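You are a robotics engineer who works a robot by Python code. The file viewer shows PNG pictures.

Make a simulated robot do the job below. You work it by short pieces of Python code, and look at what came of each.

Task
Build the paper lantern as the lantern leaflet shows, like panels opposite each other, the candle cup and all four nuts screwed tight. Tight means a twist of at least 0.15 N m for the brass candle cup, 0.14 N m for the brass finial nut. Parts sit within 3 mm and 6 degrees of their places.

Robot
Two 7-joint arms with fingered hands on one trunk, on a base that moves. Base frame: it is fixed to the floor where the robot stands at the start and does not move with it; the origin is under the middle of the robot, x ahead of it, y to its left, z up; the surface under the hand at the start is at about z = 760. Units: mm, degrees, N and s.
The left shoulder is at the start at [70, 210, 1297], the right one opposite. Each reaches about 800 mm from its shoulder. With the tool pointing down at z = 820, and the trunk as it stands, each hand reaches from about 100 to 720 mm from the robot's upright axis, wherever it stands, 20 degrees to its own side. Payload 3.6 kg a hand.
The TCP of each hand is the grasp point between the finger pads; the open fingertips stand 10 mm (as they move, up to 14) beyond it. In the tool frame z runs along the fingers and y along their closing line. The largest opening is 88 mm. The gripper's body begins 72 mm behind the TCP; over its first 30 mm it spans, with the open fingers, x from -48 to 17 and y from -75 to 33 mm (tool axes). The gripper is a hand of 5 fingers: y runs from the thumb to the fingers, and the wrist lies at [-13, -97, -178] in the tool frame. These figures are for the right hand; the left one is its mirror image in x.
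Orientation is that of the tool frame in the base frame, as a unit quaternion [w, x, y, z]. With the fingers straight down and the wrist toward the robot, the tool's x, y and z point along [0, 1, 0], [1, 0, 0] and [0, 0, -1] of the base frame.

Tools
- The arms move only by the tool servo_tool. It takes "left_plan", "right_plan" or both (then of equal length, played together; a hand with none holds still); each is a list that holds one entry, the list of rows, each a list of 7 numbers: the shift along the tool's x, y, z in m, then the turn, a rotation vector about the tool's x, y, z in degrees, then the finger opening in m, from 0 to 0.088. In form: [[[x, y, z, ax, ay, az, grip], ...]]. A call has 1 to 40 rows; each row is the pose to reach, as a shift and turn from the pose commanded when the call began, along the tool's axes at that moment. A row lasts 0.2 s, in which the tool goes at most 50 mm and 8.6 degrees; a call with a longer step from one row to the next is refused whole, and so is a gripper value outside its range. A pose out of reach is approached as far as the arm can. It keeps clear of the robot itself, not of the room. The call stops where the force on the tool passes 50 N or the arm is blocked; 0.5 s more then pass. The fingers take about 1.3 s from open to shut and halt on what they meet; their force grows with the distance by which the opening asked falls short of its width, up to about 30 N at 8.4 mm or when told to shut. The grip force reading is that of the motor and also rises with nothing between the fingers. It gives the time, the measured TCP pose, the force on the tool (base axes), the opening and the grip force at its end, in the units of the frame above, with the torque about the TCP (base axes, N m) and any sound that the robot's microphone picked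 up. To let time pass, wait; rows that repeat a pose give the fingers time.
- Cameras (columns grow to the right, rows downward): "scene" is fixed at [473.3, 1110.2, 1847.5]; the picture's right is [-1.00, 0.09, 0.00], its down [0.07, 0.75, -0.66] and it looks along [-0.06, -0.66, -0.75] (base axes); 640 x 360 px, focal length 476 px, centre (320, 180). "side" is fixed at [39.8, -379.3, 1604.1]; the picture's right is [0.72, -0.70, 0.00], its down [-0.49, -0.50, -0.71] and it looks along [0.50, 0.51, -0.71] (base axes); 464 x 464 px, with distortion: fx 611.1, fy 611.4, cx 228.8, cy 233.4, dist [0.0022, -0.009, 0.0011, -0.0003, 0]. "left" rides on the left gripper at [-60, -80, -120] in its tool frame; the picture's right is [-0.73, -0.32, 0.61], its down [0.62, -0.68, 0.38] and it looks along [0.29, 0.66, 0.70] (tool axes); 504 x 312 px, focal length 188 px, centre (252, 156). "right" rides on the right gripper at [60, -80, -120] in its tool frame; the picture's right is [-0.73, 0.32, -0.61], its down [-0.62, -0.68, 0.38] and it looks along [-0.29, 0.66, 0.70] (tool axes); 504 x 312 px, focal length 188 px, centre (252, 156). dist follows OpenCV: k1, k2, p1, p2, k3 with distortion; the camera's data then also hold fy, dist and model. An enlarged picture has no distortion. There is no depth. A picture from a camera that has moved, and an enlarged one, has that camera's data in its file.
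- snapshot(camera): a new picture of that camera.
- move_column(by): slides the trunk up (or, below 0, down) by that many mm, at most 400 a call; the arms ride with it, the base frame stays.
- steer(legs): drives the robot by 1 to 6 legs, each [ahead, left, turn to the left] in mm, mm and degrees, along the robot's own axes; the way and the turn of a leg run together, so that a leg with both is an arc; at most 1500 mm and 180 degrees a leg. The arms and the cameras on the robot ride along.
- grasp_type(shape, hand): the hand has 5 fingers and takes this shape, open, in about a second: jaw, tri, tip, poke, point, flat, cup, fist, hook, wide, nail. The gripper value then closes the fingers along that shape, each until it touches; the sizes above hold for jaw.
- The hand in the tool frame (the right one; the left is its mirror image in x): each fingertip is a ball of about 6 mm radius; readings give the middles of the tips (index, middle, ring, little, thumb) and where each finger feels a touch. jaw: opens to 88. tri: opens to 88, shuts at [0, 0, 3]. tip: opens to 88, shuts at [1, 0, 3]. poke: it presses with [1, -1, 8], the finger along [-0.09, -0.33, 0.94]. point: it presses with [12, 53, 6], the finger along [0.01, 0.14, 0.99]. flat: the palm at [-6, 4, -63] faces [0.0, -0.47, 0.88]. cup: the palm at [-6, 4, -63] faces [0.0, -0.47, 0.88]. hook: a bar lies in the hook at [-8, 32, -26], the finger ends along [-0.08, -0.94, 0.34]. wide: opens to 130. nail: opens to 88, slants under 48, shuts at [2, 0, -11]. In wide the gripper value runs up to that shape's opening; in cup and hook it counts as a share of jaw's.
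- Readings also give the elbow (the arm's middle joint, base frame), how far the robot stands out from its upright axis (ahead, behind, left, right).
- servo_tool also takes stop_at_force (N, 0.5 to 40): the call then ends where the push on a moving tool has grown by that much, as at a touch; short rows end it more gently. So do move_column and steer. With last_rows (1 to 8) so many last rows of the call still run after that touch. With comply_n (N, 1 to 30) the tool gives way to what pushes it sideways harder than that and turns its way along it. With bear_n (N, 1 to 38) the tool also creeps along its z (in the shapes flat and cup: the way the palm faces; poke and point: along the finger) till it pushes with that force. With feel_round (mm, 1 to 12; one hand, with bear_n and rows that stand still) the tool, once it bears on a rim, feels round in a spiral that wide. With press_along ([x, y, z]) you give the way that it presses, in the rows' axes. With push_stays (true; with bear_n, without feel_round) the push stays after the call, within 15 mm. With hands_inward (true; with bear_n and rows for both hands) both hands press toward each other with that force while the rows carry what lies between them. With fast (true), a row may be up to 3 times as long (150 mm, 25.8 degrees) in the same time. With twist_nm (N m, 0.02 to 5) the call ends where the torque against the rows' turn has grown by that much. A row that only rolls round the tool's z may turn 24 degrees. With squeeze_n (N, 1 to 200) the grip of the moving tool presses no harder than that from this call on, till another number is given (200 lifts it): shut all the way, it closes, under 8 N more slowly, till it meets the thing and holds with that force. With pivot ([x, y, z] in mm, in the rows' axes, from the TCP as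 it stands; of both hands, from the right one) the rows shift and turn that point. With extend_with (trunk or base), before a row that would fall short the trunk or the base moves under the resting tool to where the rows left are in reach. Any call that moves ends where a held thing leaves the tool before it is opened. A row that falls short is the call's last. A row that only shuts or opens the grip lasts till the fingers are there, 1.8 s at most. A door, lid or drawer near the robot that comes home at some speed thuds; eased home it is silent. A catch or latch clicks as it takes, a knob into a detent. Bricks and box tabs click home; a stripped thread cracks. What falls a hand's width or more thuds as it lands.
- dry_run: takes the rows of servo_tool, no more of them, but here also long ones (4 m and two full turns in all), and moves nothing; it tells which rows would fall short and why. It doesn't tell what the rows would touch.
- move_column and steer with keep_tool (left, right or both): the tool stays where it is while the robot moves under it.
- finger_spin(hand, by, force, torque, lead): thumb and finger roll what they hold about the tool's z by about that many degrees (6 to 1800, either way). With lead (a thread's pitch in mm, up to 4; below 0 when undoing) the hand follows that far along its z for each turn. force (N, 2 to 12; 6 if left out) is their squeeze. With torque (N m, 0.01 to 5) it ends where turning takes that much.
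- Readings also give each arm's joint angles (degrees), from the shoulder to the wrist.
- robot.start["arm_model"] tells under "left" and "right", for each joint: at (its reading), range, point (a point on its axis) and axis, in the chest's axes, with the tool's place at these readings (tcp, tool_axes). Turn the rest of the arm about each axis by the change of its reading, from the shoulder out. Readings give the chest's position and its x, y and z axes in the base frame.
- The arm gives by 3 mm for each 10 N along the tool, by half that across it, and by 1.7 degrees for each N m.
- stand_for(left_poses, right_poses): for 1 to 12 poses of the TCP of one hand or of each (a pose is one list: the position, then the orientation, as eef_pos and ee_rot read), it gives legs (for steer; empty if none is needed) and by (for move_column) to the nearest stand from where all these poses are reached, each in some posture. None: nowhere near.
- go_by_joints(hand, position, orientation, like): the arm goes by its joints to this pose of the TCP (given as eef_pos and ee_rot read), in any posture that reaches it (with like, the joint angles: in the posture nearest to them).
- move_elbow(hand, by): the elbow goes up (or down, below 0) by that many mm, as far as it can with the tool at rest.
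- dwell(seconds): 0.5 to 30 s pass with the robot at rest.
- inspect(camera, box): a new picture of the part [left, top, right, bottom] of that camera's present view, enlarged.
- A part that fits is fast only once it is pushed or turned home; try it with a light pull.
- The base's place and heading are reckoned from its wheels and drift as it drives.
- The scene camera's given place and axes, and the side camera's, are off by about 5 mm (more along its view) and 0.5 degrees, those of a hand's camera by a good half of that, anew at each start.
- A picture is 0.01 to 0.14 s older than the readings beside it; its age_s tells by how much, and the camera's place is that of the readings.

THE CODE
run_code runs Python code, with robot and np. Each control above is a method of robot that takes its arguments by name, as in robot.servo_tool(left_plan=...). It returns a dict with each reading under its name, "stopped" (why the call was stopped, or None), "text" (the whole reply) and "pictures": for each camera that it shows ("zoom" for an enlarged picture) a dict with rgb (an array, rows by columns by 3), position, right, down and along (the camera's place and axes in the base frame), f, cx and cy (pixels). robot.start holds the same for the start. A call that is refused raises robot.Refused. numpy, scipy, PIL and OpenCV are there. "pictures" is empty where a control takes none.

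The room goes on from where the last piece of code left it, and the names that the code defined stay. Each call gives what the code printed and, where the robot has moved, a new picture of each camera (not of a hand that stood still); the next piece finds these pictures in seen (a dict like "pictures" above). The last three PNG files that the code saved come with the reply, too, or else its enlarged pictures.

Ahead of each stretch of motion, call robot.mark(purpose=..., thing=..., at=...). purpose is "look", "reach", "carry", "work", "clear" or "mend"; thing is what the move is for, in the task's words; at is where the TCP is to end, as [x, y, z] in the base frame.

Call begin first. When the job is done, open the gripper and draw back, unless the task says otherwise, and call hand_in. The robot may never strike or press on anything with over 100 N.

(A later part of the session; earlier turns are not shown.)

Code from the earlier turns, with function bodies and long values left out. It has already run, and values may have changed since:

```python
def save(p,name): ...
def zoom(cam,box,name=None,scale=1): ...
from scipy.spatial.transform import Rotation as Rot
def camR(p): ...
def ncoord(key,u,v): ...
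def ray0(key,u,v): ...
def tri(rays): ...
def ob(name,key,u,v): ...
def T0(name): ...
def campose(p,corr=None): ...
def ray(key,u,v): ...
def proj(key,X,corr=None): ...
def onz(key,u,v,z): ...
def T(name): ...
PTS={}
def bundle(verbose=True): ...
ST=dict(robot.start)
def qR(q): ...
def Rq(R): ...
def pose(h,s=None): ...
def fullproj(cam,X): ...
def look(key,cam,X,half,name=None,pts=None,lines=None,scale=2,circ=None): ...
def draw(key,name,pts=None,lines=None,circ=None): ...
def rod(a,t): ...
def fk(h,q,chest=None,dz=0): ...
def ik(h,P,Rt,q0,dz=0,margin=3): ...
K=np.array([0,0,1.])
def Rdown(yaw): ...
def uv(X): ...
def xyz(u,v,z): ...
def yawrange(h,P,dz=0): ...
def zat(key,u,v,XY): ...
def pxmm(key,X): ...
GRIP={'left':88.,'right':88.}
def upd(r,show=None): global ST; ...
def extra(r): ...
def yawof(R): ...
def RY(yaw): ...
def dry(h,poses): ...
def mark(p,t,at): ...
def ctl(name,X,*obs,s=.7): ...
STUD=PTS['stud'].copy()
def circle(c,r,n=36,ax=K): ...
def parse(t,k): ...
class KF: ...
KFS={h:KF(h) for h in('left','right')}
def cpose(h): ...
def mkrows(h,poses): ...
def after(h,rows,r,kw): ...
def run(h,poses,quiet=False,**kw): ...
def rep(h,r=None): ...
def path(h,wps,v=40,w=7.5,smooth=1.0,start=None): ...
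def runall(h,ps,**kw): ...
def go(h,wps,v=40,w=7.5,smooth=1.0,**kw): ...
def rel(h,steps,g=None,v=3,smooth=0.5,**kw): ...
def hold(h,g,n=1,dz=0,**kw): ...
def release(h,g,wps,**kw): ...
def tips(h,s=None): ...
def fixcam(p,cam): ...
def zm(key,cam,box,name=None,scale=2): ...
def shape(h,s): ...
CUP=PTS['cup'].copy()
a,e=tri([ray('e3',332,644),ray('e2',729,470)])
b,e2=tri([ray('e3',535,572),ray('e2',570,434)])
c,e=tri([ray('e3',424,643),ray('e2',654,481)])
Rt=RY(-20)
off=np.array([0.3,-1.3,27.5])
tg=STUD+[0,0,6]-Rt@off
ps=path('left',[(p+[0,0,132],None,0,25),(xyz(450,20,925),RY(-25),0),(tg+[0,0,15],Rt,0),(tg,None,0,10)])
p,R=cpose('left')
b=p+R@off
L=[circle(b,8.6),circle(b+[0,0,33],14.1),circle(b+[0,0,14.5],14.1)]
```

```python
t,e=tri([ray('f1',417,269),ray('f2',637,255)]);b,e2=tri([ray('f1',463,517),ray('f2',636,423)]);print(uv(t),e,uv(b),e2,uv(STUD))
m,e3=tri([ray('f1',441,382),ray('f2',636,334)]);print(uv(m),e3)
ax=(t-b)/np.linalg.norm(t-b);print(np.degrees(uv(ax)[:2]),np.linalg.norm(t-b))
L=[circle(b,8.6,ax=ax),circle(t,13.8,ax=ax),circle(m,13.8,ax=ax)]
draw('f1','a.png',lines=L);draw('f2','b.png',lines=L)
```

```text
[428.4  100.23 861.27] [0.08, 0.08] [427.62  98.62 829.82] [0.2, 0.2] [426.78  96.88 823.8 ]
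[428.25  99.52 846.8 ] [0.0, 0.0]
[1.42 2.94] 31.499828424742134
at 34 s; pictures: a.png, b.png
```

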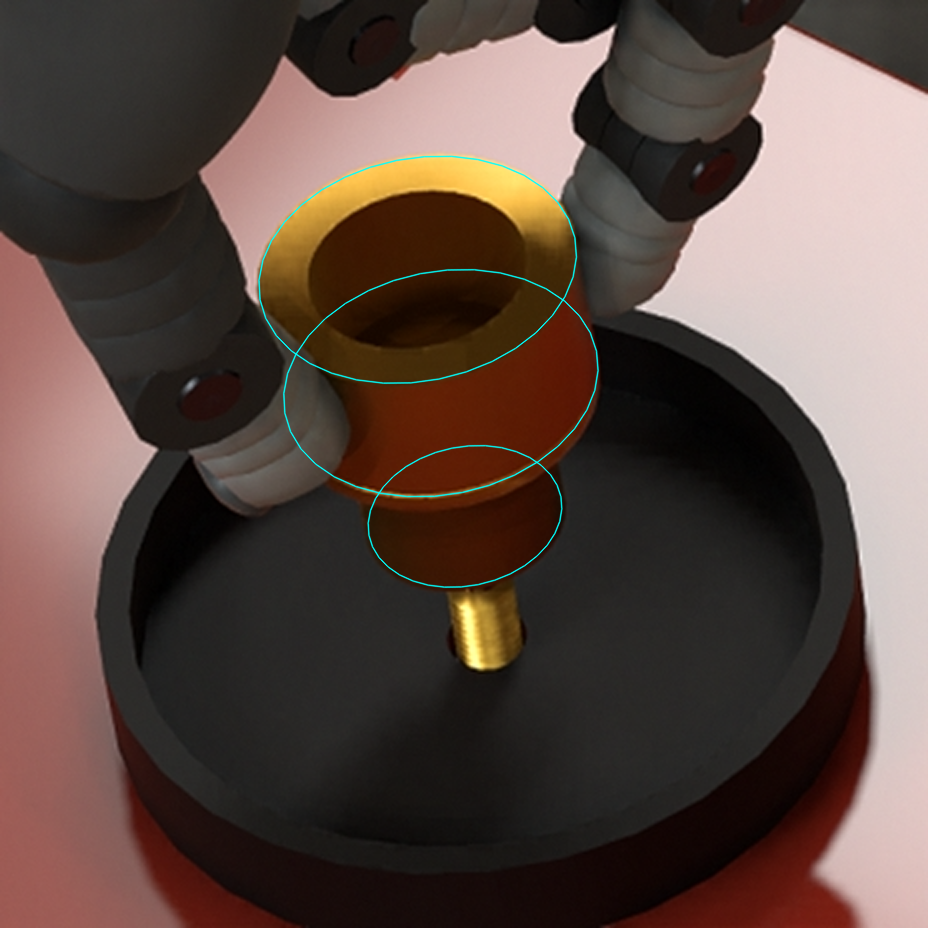

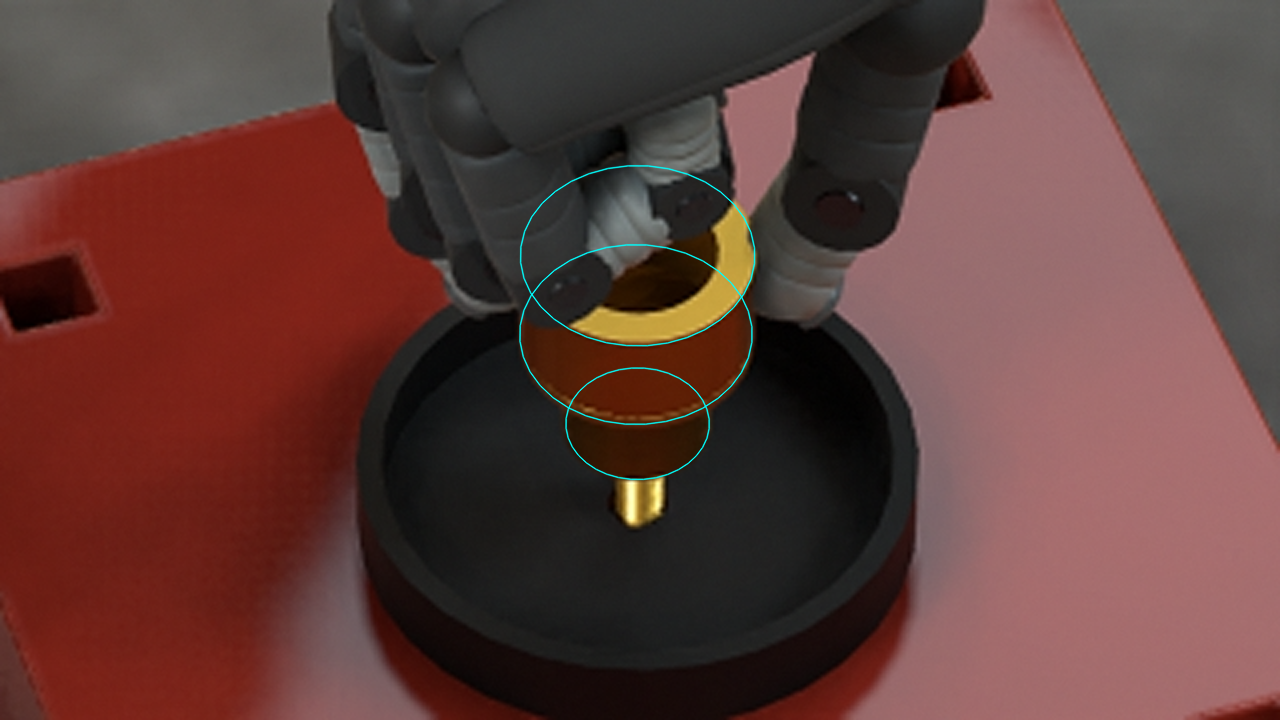

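```python
def align(h,foot,axis,target,frac=1.0,dyaw=0):
    p,R=cpose(h); rv=np.cross(axis/np.linalg.norm(axis),K)*frac
    D=rod(K,np.radians(dyaw))@Rot.from_rotvec(rv).as_matrix()
    return target+D@(p-foot),D@R
p2,R2=align('left',b,ax,STUD+[0,0,2],0.7)
CUPOFF=R2.T@(STUD+[0,0,2]-p2)
r=go('left',[(p2,R2,0,2),(p2-[0,0,9],None,0,1.2)],smooth=0.5,stop_at_force=3)
look('f1','side',STUD+[0,0,15],25,'a.png',pts=[STUD]);look('f2','scene',STUD+[0,0,15],15,'b.png',pts=[STUD])
```

```text
left t=36.5 uvz=[426.88  93.59 845.3 ] cmd=[426.87  93.61 845.27] yaw=-20.1 zax=[0.88 1.77] w=20.7 gf=8.1 F=[ 0.92 -1.26 -0.2 ] M=[-0.003, 0.032, -0.01] q=[7.1, 50.6, -50.9, 119.3, 2.9, -60.7, 59.0] chz=1296.9
    left joints allow a turn about the tool's z of: [260.0, -50.0] | stopped in row 12 (left hand): the force on the tool changed by as much as was asked; the commanded pose now lies on the row's line, as far along as the tool got | ['left_touch: [[0.8, 13.8, 3.4], -, -, -, [1.5, -13.9, 3.5]]']
at 36 s; pictures: scene, left, side, a.png, b.png
```

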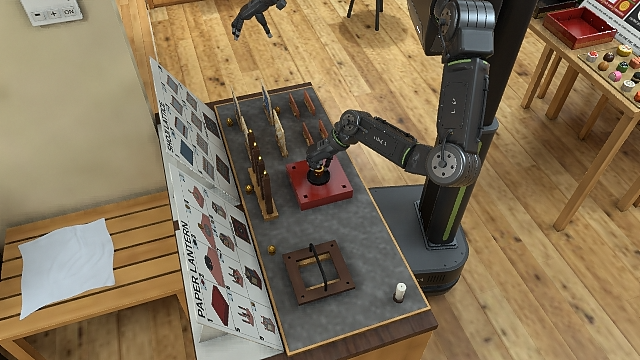

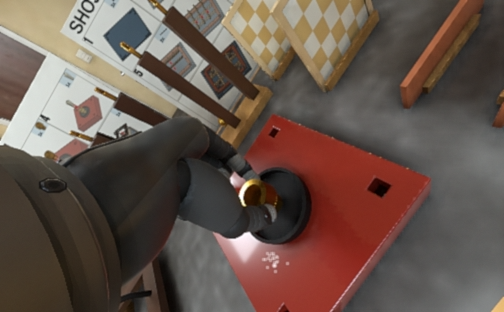

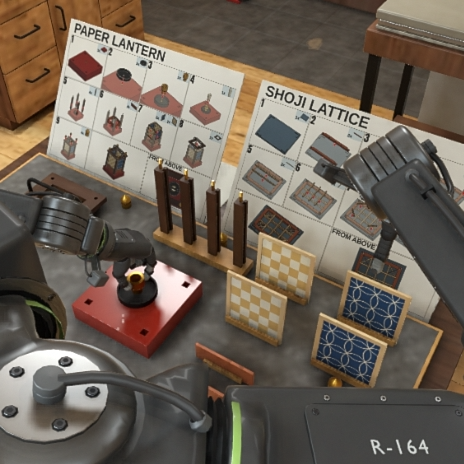

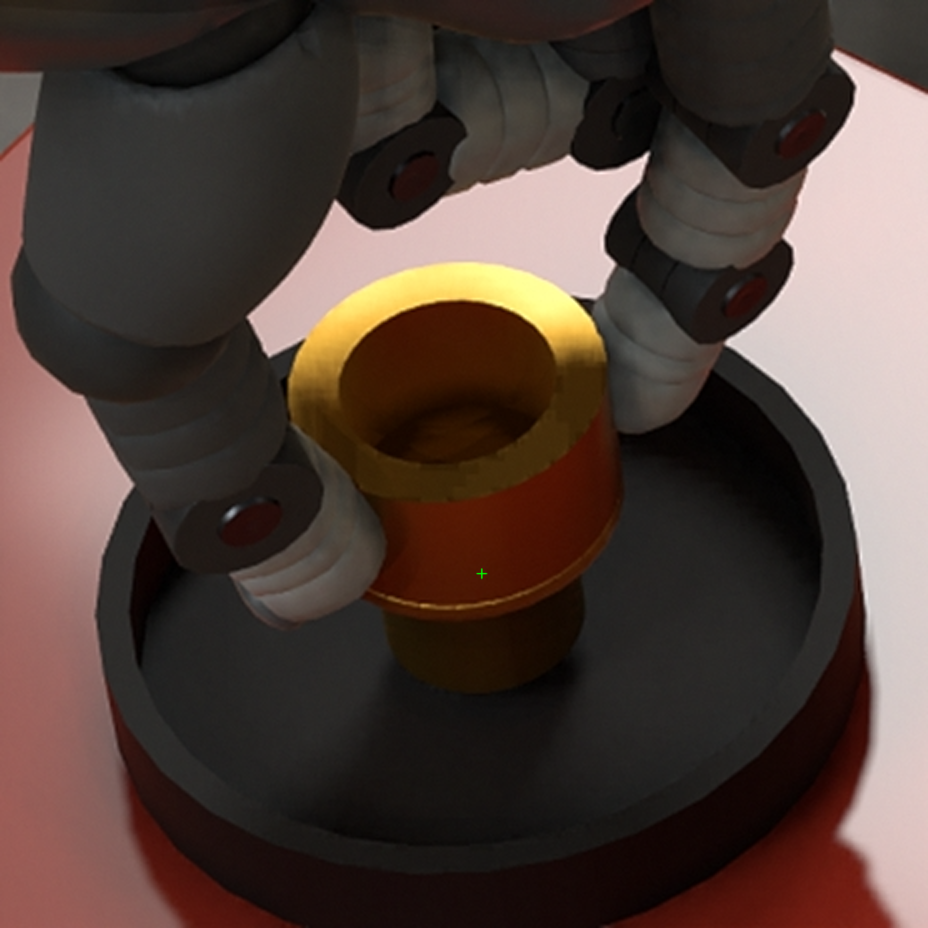

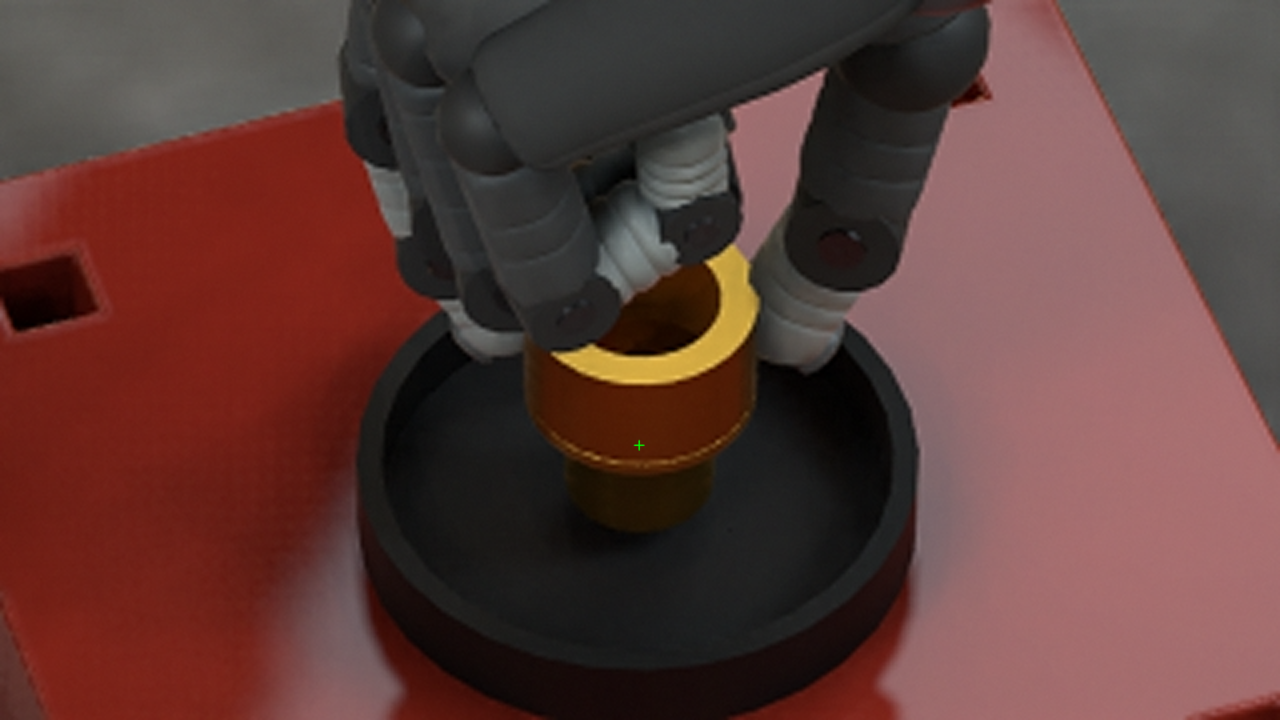

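```python
print(uv(tri([ray('f1',447,382),ray('f2',641,298)])[0]))
def spin(h,**kw):
    r=upd(robot.finger_spin(hand=h,**kw)); KFS[h].loosen(3,1); KFS[h].meas(); GRIP[h]=ST[h+'_width']; rep(h,r); return r
mark('work','brass candle cup',cpose('left')[0]-[0,0,4])
r=spin('left',by=1800,lead=1.0,torque=0.08,force=7)
look('f1','side',STUD+[0,0,15],25,'a.png',pts=[STUD]);look('f2','scene',STUD+[0,0,15],30,'b.png',pts=[PTS[n] for n in['hFL','hFR','hNL','hNR']])
```

```text
[426.68  97.04 849.94]
left t=95.8 uvz=[426.54  94.71 843.4 ] cmd=[426.56  94.65 843.49] yaw=-20.1 zax=[0.88 1.76] w=24.7 gf=0.0 F=[-0.53 -0.07 -0.3 ] M=[-0.007, -0.029, 0.03] q=[7.0, 50.4, -51.0, 118.9, 2.7, -60.4, 59.1] chz=1296.9
    fingers rolled: 1098.0 | strokes: 30 | []
at 96 s; pictures: scene, left, side, a.png, b.png
```

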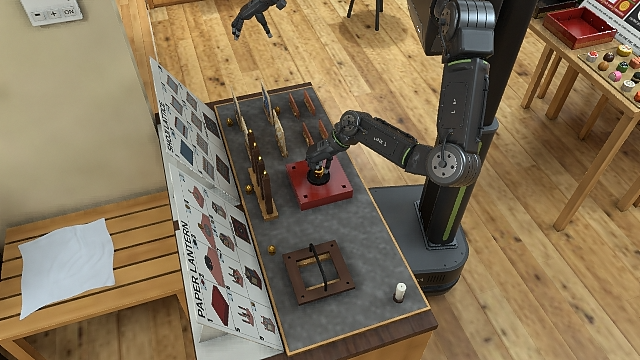

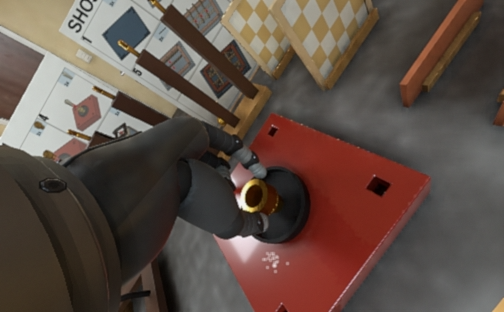

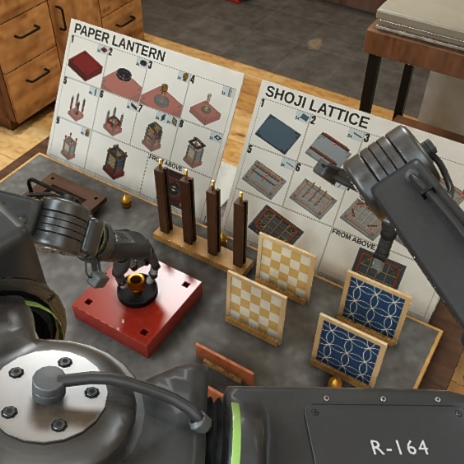

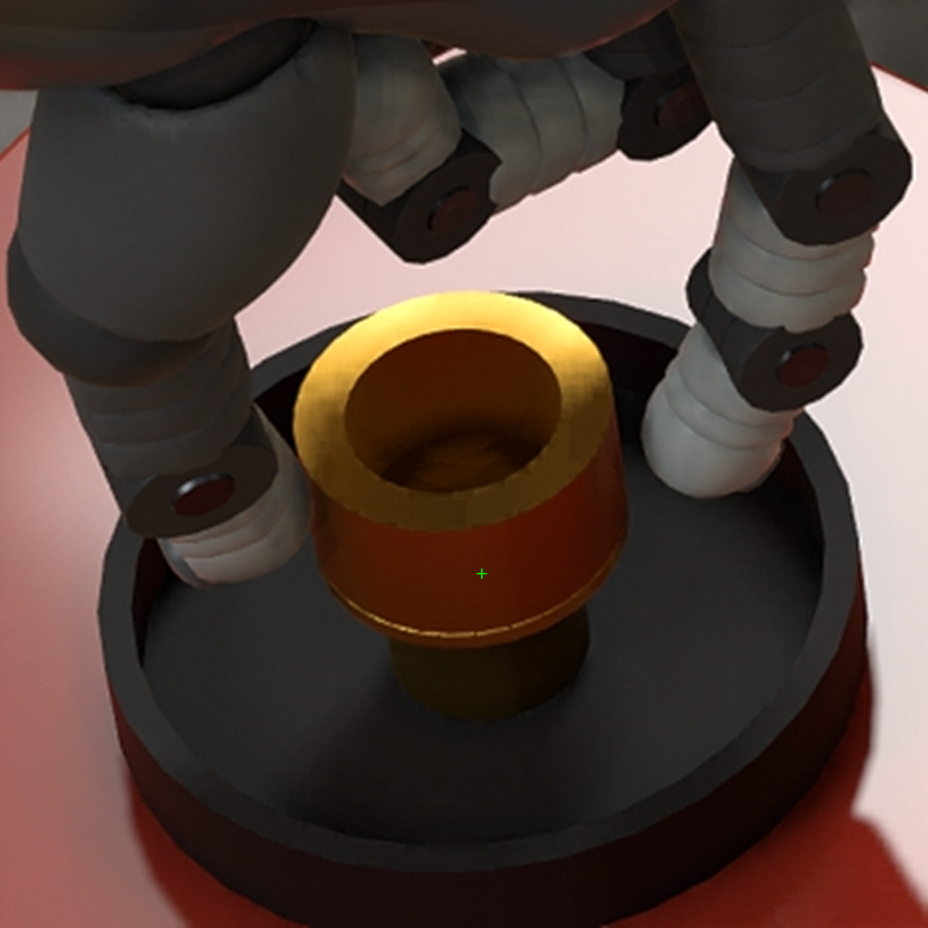

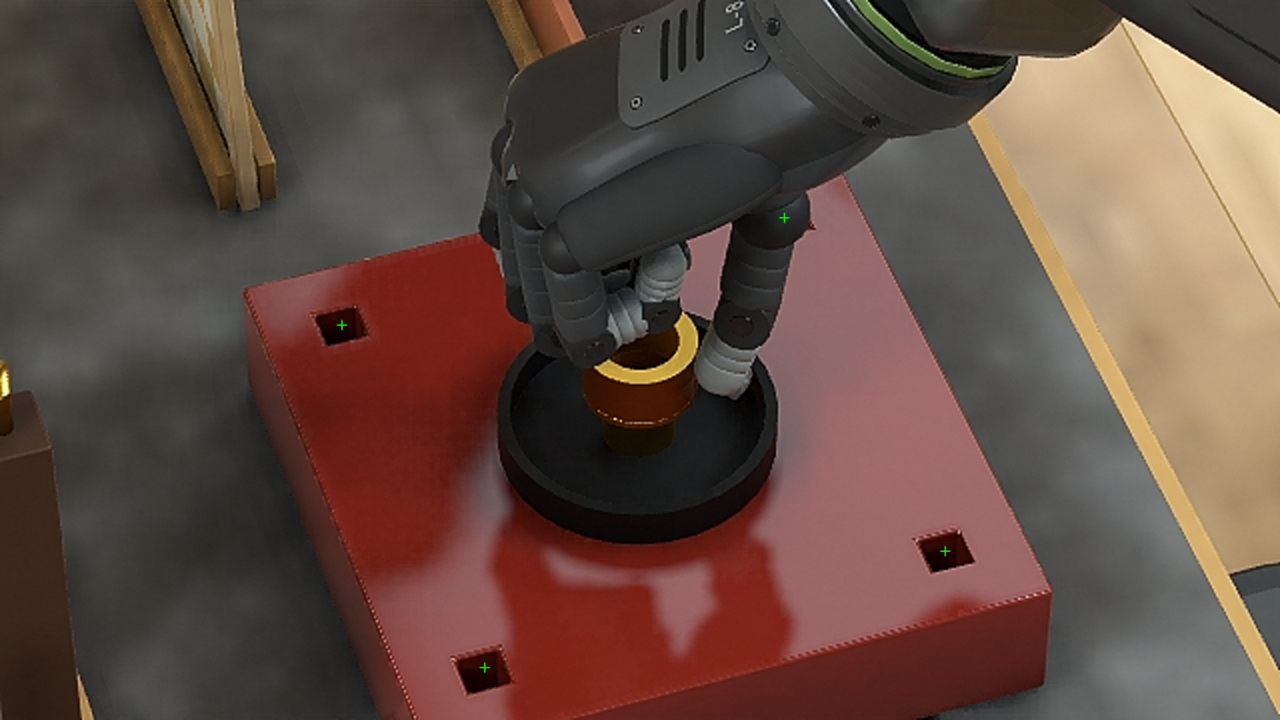

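```python
r=spin('left',by=500,lead=1.0,torque=0.22,force=8)
look('f1','side',STUD+[0,0,15],25,'a.png',pts=[STUD]);look('f2','scene',STUD+[0,0,15],30,'b.png',pts=[PTS[n] for n in['hFL','hFR','hNL','hNR']])
```

```text
left t=137.9 uvz=[426.64  94.27 844.7 ] cmd=[426.64  94.29 844.64] yaw=-20.1 zax=[0.88 1.76] w=27.7 gf=0.1 F=[-0.15  0.65  0.  ] M=[0.0, 0.0, 0.03] q=[6.9, 50.5, -50.9, 119.1, 2.7, -60.6, 59.0] chz=1296.9
    fingers rolled: 498.0 | strokes: 20 | []
at 138 s; pictures: scene, left, side, a.png, b.png
```

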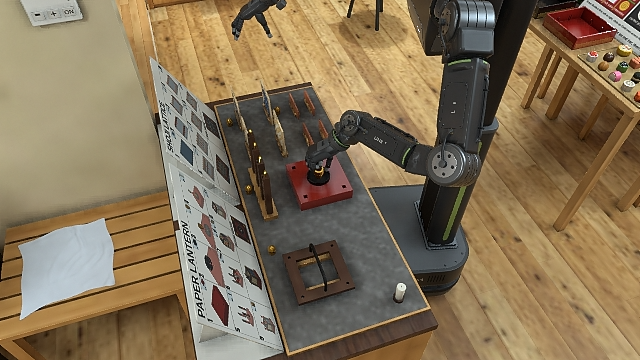

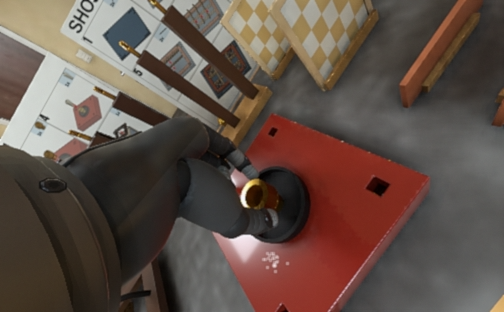

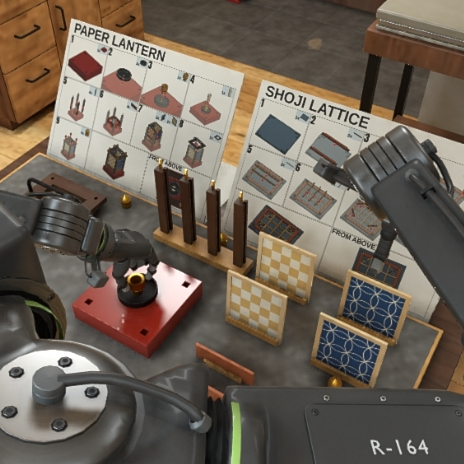

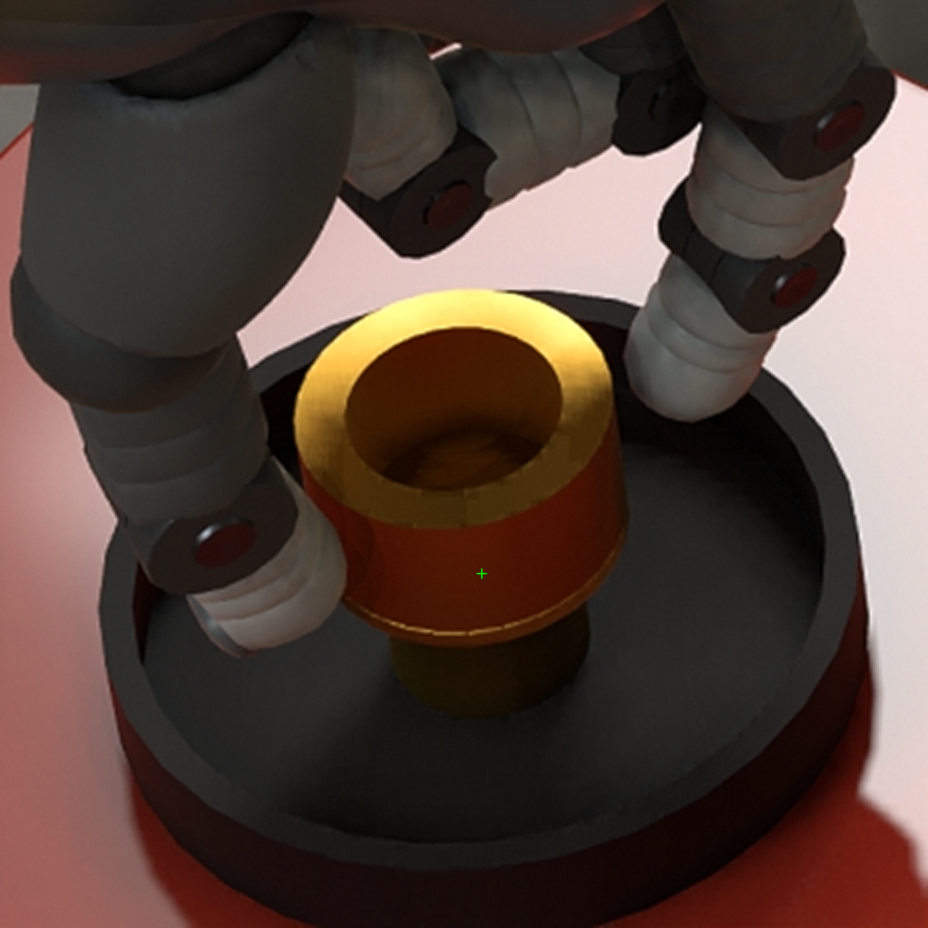

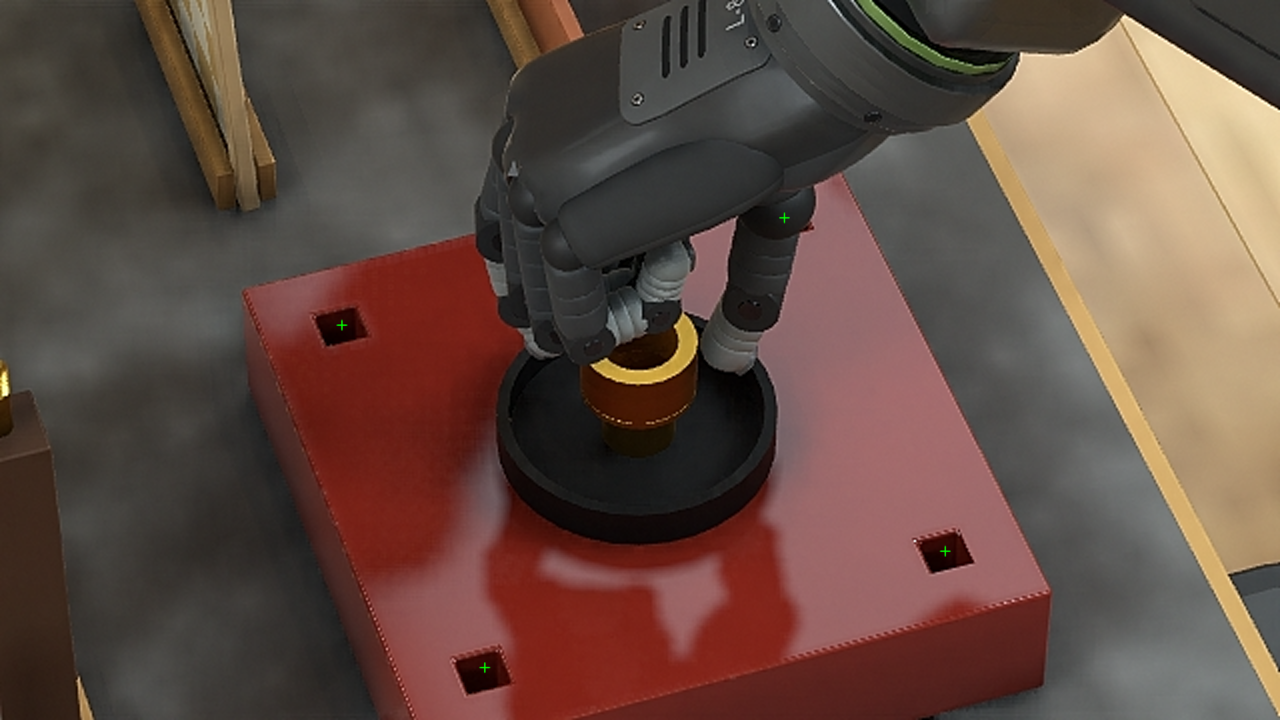

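```python
CUPC=tri([ray('f1',453,408),ray('f2',640,340)])[0];print(uv(CUPC))
p,R=cpose('left'); p2=np.r_[CUPC[:2],842.5]+RY(-10)@np.array([0,0.5,0])
ps=path('left',[(None,None,34),(p2,RY(-10),34,3)],w=5,smooth=0.5); ps.append((ps[-1][0],ps[-1][1],0))
run('left',ps,squeeze_n=15);print(ST['left_fingertips'])
def twist(h,centre,deg,step=1.5,**kw):
    p,R=cpose(h); n=int(round(abs(deg)/step)); ps=[]
    for i in range(1,n+1):
        D=rod(K,np.radians(-deg*i/n)); ps.append((centre+D@(p-centre),D@R,0))
    return run(h,ps,**kw)
r=twist('left',CUPC,45,twist_nm=0.2)
look('f1','side',STUD+[0,0,15],25,'a.png',pts=[STUD]);look('f2','scene',STUD+[0,0,15],30,'b.png',pts=[PTS[n] for n in['hFL','hFR','hNL','hNR']])
```

```text
[426.85  97.09 846.22]
left t=140.4 uvz=[427.41  96.14 841.3 ] cmd=[427.38  96.58 841.91] yaw=-10.0 zax=[-0.03  0.04] w=23.3 gf=14.8 F=[-1.07 -0.15 -0.2 ] M=[-0.005, -0.019, -0.04] q=[4.5, 47.3, -48.1, 118.6, -0.2, -65.6, 66.3] chz=1296.9
    left joints allow a turn about the tool's z of: [260.0, -20.0] | ['left_touch: [[0.3, 14.7, 3.3], -, -, -, [0.2, -12.8, 1.5]]']
[[-0.2, 17.0, 2.2], [7.4, -3.1, -42.8], [21.0, -6.2, -49.8], [29.9, -7.6, -53.7], [-0.5, -17.4, 1.4]]
   (pose differs from commanded) [-0.91  0.14 -0.91] [ 0.08 -0.08  3.02]
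left t=149.3 uvz=[425.96  96.5  841.  ] cmd=[425.98  96.5  841.02] yaw=-52.0 zax=[0.09 0.14] w=20.4 gf=14.6 F=[-0.63  0.77  0.7 ] M=[0.027, 0.024, 0.2] q=[19.6, 60.4, -62.5, 113.5, 30.2, -35.0, 24.6] chz=1296.9
    left joints allow a turn about the tool's z of: [220.0, -60.0] | stopped in row 30 (left hand): the torque grew by the amount asked; the commanded pose is now the measured one | ['left_touch: [[-0.6, 13.2, 3.7], -, -, -, [0.4, -12.8, 2.4]]']
at 149 s; pictures: scene, left, side, a.png, b.png
```

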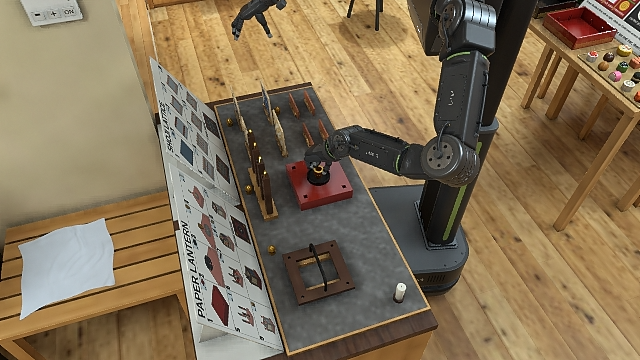

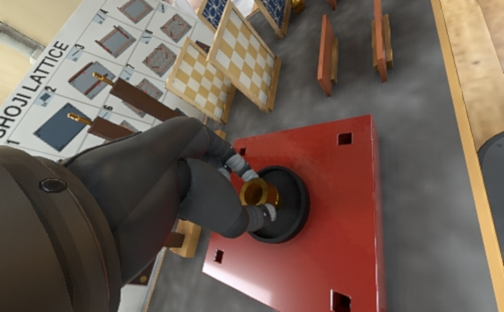

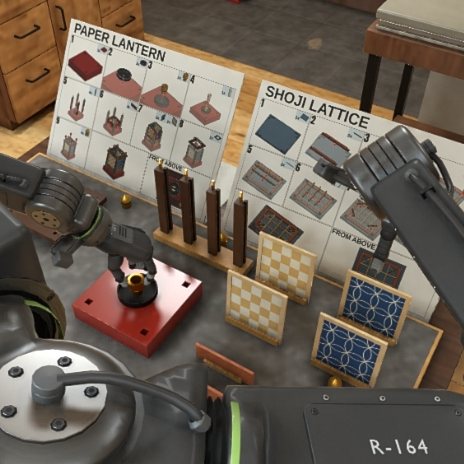

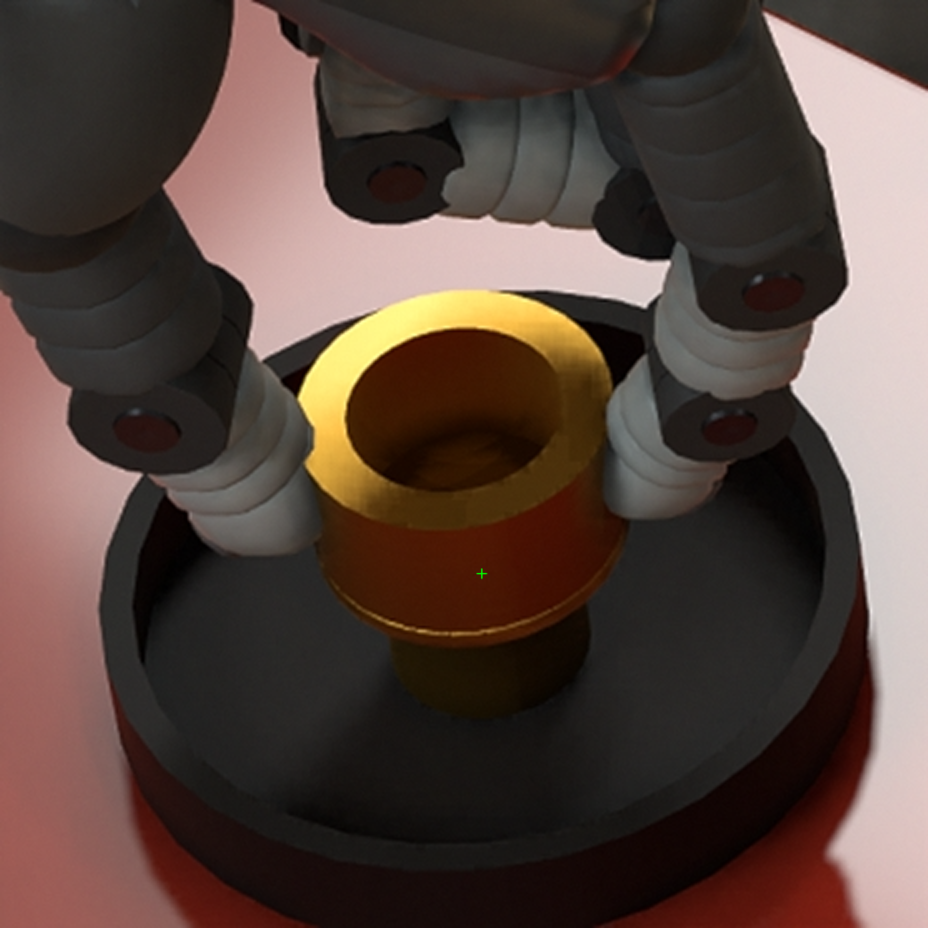

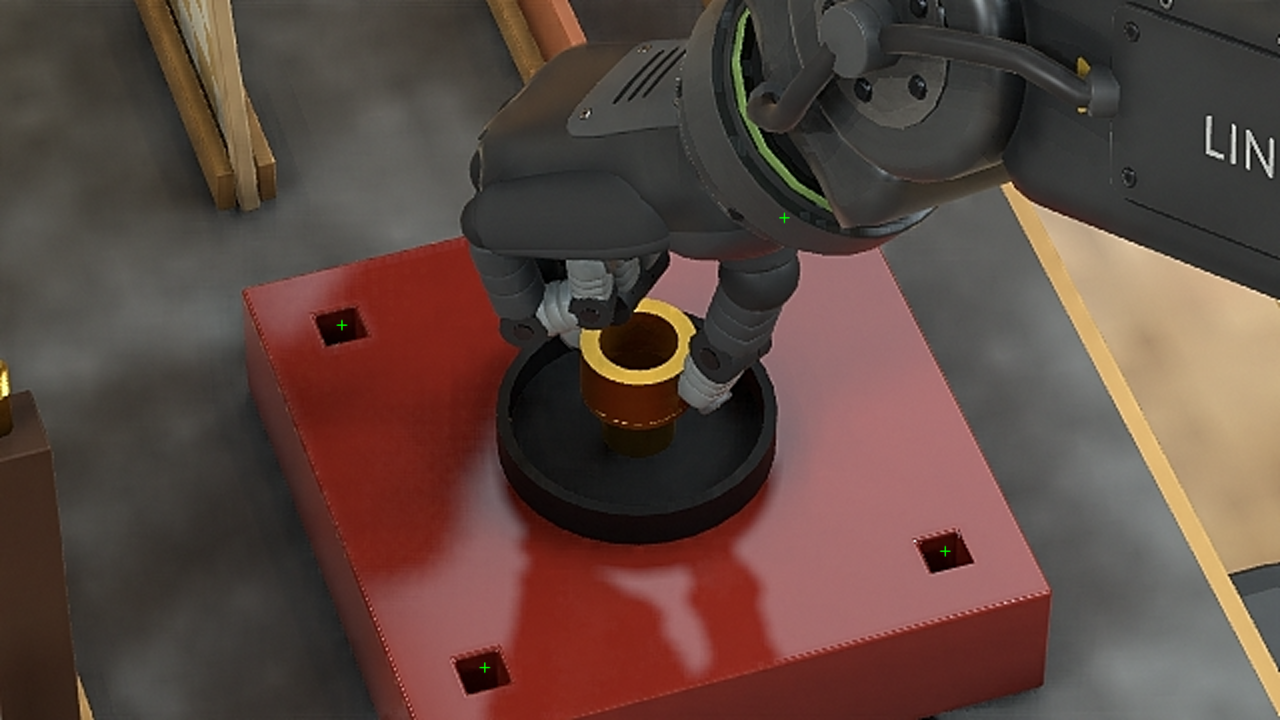

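```python
r=upd(robot.dwell(seconds=1.0));rep('left',r);print([l for l in r['text'].split('\n') if 'force' in l or 'moment' in l])
cd=onz('a4',606,484,773.5);print(cd,uv(cd),zat('a4',673,232,cd),onz('a4',673,232,830))
look('g1','scene',cd+[0,0,30],16,'a.png')
```

```text
left t=150.3 uvz=[426.08  96.16 840.9 ] cmd=[425.98  96.5  841.02] yaw=-52.0 zax=[0.09 0.14] w=21.2 gf=15.2 F=[0.34 0.95 0.8 ] M=[-0.027, 0.017, 0.15] q=[19.5, 60.4, -62.4, 113.5, 30.0, -35.1, 24.9] chz=1296.9
     | ['left_touch: [[0.5, 13.0, 3.0], -, -, -, [1.5, -14.0, 2.4]]']
['left_wrist_force: [0.1, 1.0, 0.8]', 'left_mean force: [-0.05, 0.59, 0.03]', 'left_moment: [-0.03, 0.01, 0.15]', 'left_gripper_force: 15.2', 'right_wrist_force: [0.4, -0.1, 0.4]', 'right_mean force: [0.21, -0.19, 0.12]', 'right_moment: [-0.01, 0.01, -0.01]', 'right_gripper_force: 0.0']
[224.44 575.81 773.5 ] [356.19 505.03 773.5 ] [224.8  575.64 829.27] [224.98 576.03 830.  ]
at 150 s; pictures: scene, side, a.png
```

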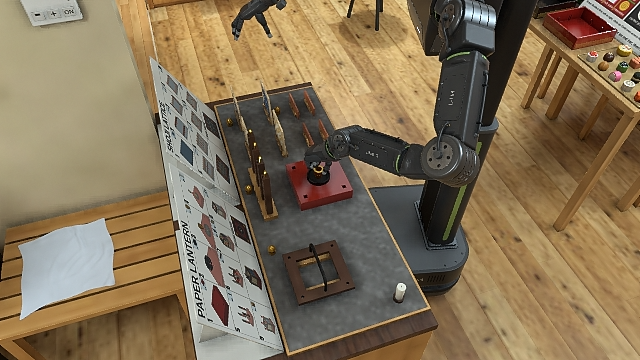

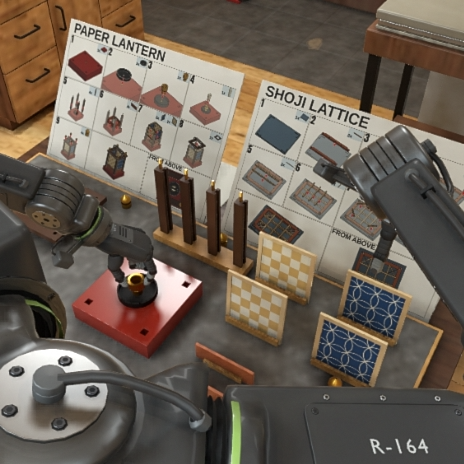

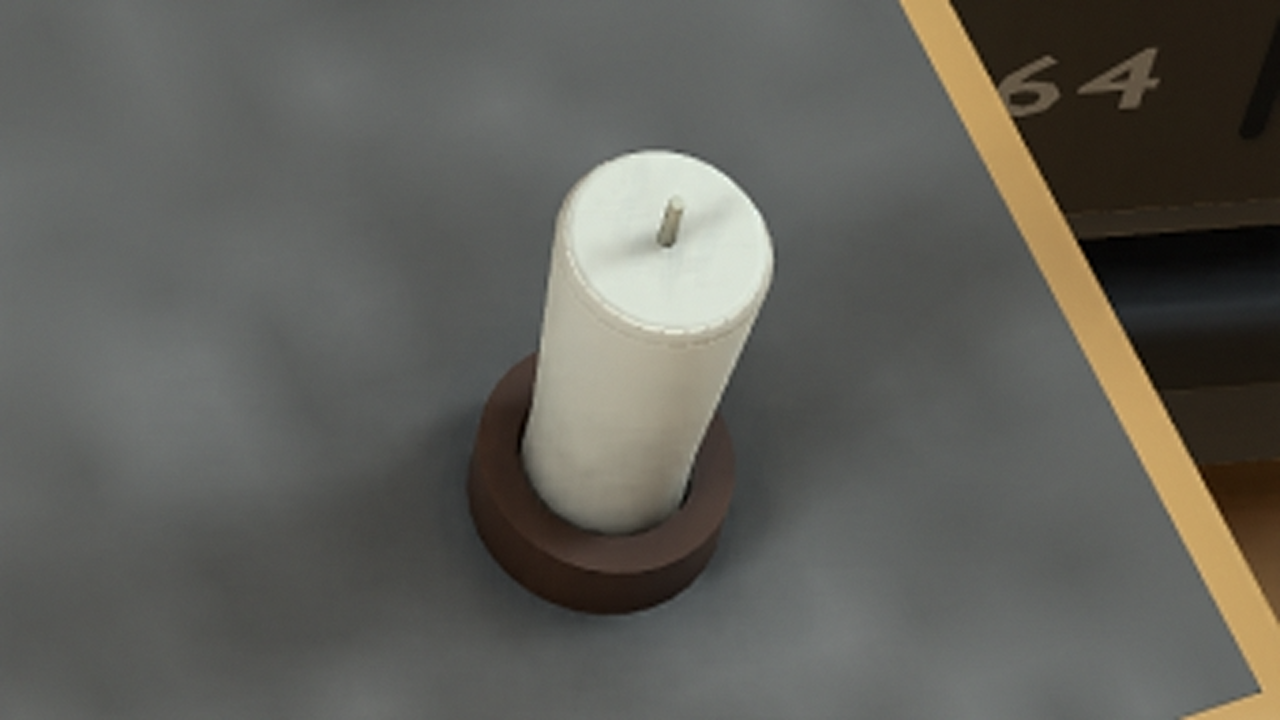

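```python
r=twist('left',CUPC,15,twist_nm=0.08)
look('f1','side',STUD+[0,0,15],25,'a.png',pts=[STUD]);look('f2','scene',STUD+[0,0,15],30,'b.png',pts=[PTS[n] for n in['hFL','hFR','hNL','hNR']])
```

```text
left t=154.3 uvz=[426.    96.69 840.6 ] cmd=[425.93  96.72 840.81] yaw=-66.7 zax=[0.11 0.12] w=21.6 gf=14.9 F=[ 0.19  0.36 -0.3 ] M=[-0.039, -0.032, 0.21] q=[30.4, 62.2, -73.0, 109.6, 51.1, -28.6, -0.8] chz=1296.9
    left joints allow a turn about the tool's z of: [210.0, -100.0] | ['left_touch: [[0.2, 13.4, 2.5], -, -, -, [0.0, -14.3, 2.1]]']
at 154 s; pictures: scene, left, side, a.png, b.png
```

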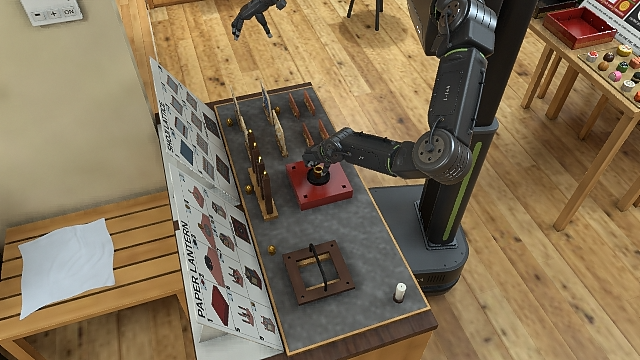

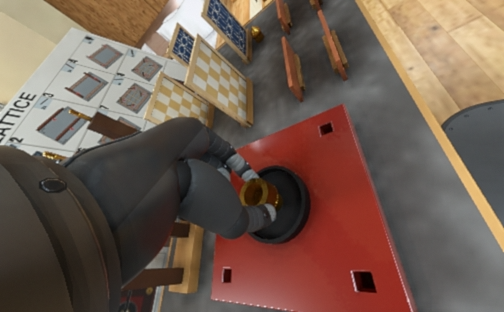

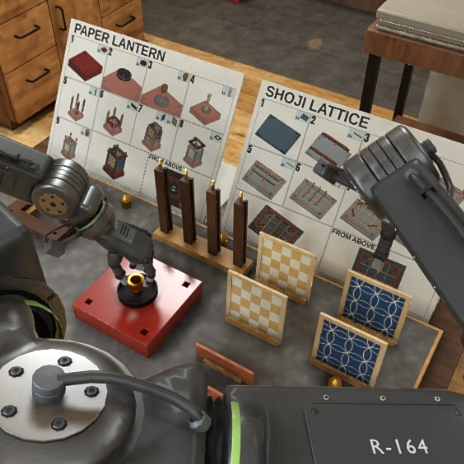

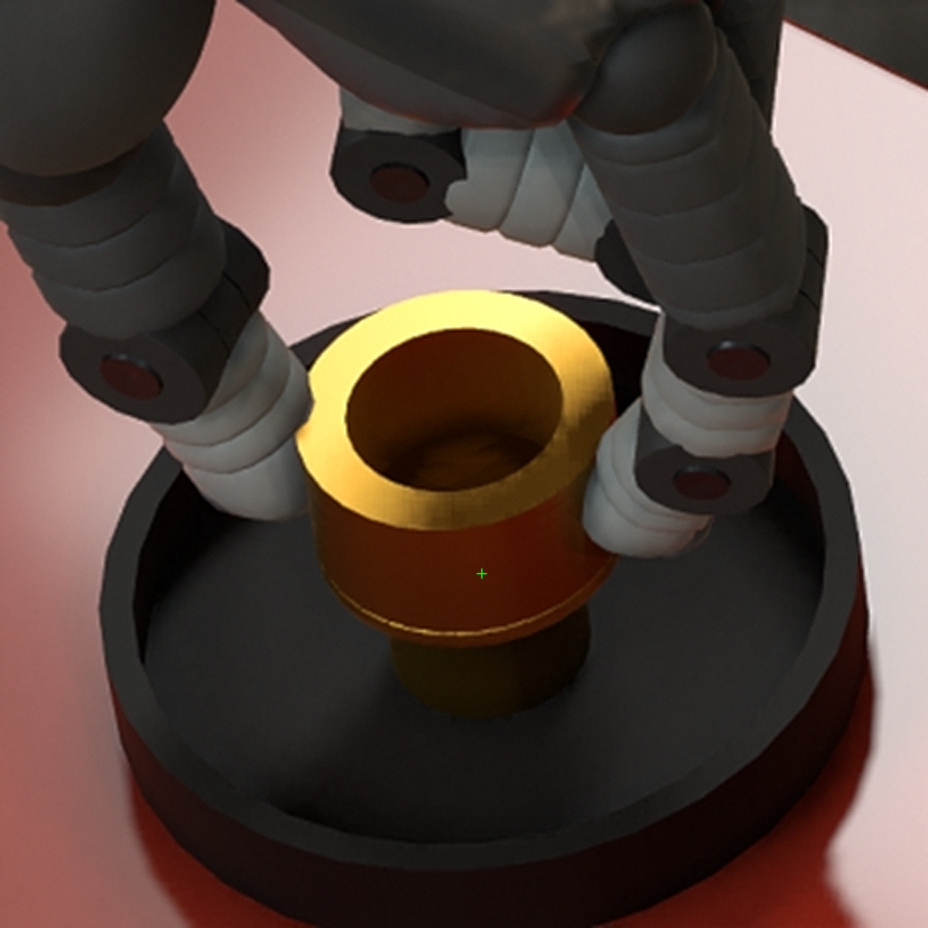

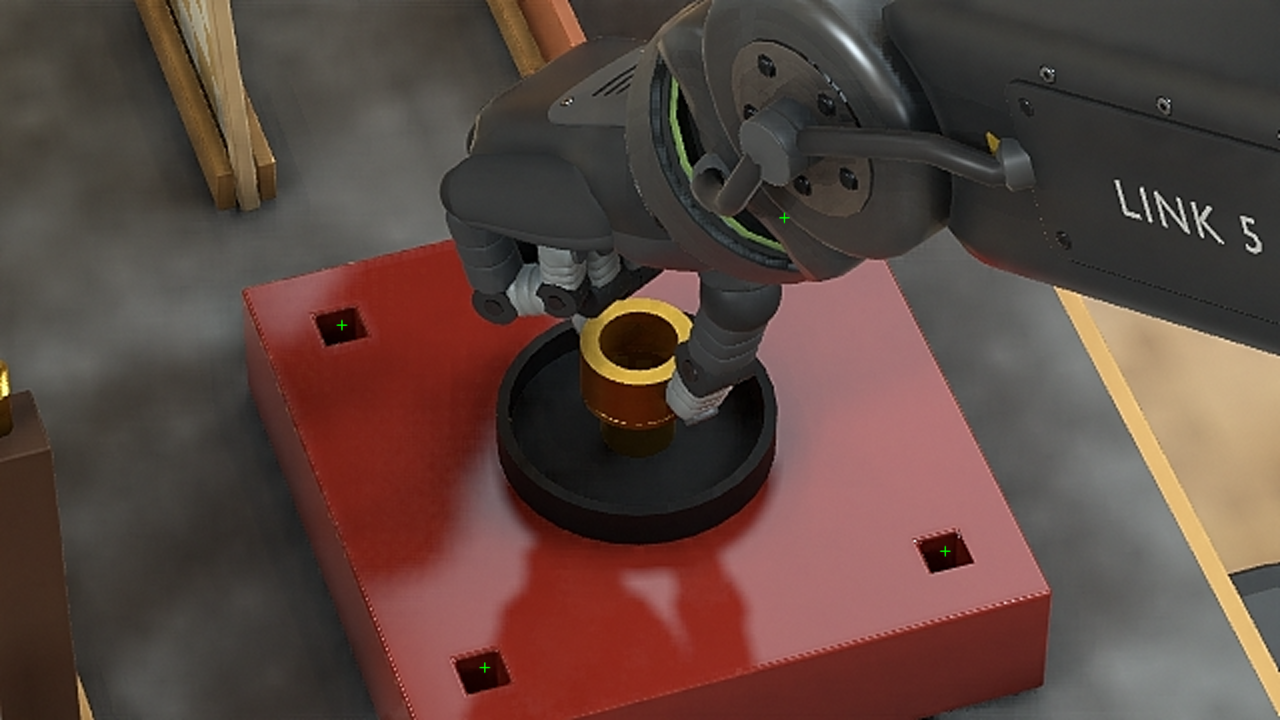

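```python
for i in range(3):
    r=robot.snapshot(camera='left'); print({k:v for k,v in r.items() if k not in('pictures','text')}, r['text'][:200])
```

```text
{'stopped': None, 'taken': ''} taken
{'stopped': None, 'taken': ''} taken
{'stopped': None, 'taken': ''} taken
at 154 s; pictures: none, as the robot has not moved
```

```python
p,R=cpose('left')
mark('clear','brass candle cup',p+[0,0,45])
runall('left',release('left',38,[(p+[0,0,45],RY(-55),38,20)]))
CAN=np.array([224.7,575.8,829.5])
mark('reach','candle',CAN-[0,0,12])
shape('left','tri')
ps=path('left',[(xyz(385,330,905),RY(-20),70),(CAN+[0,0,45],RY(10),40),(CAN+[0,0,22],None,40,12)]);dry('left',ps+path('left',[(CAN-[0,0,14],None,None)],start=ps[-1]))
runall('left',ps)
L=[circle(CAN,10.5),circle(np.r_[CAN[:2],773.5],14.3)]
look('g2','left',CAN-[0,0,20],50,'a.png',lines=L);look('g3','scene',CAN,25,'b.png',lines=L,circ=[(t,6) for t in tips('left')])
zm('s_base2','side',[68,235,208,375],'c.png');zm('c_base2','scene',[268,150,374,210]);
```

```text
left t=157.0 uvz=[427.24  96.28 885.1 ] cmd=[426.33  96.54 885.57] yaw=-55.1 zax=[0.08 0.07] w=38.2 gf=0.0 F=[ 0.85 -0.31 -0.1 ] M=[0.019, -0.005, 0.0] q=[25.6, 65.4, -64.2, 119.9, 37.7, -37.6, 21.0] chz=1296.9
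    left joints allow a turn about the tool's z of: [220.0, -50.0] | []
left tri 81.1 [[-5.8, 49.0, 2.2], [8.1, 46.1, 4.5], [20.7, -6.1, -47.2], [29.7, -6.9, -52.2], [0.1, -50.5, 0.4]]
dry 18 : every row is in reach | left fingertips at the last pose, as now bent (base frame): [[272.0, 589.0, 813.0], [266.0, 602.0, 812.0], [211.0, 593.0, 862.0], [206.0, 601.0, 867.0], [179.0, 556.0, 814.0]]
left t=161.4 uvz=[358.87 505.6  850.  ] cmd=[358.15 505.34 850.29] yaw=9.8 zax=[ 0.03 -0.25] w=39.6 gf=0.1 F=[-0.95 -0.08  0.5 ] M=[0.0, 0.0, 0.03] q=[22.9, 98.5, -98.7, 97.9, -57.1, -24.2, 168.0] chz=1297.7
    left joints allow a turn about the tool's z of: [0.0, -150.0] | []
at 161 s; pictures: scene, left, side, a.png, b.png, c.png
```

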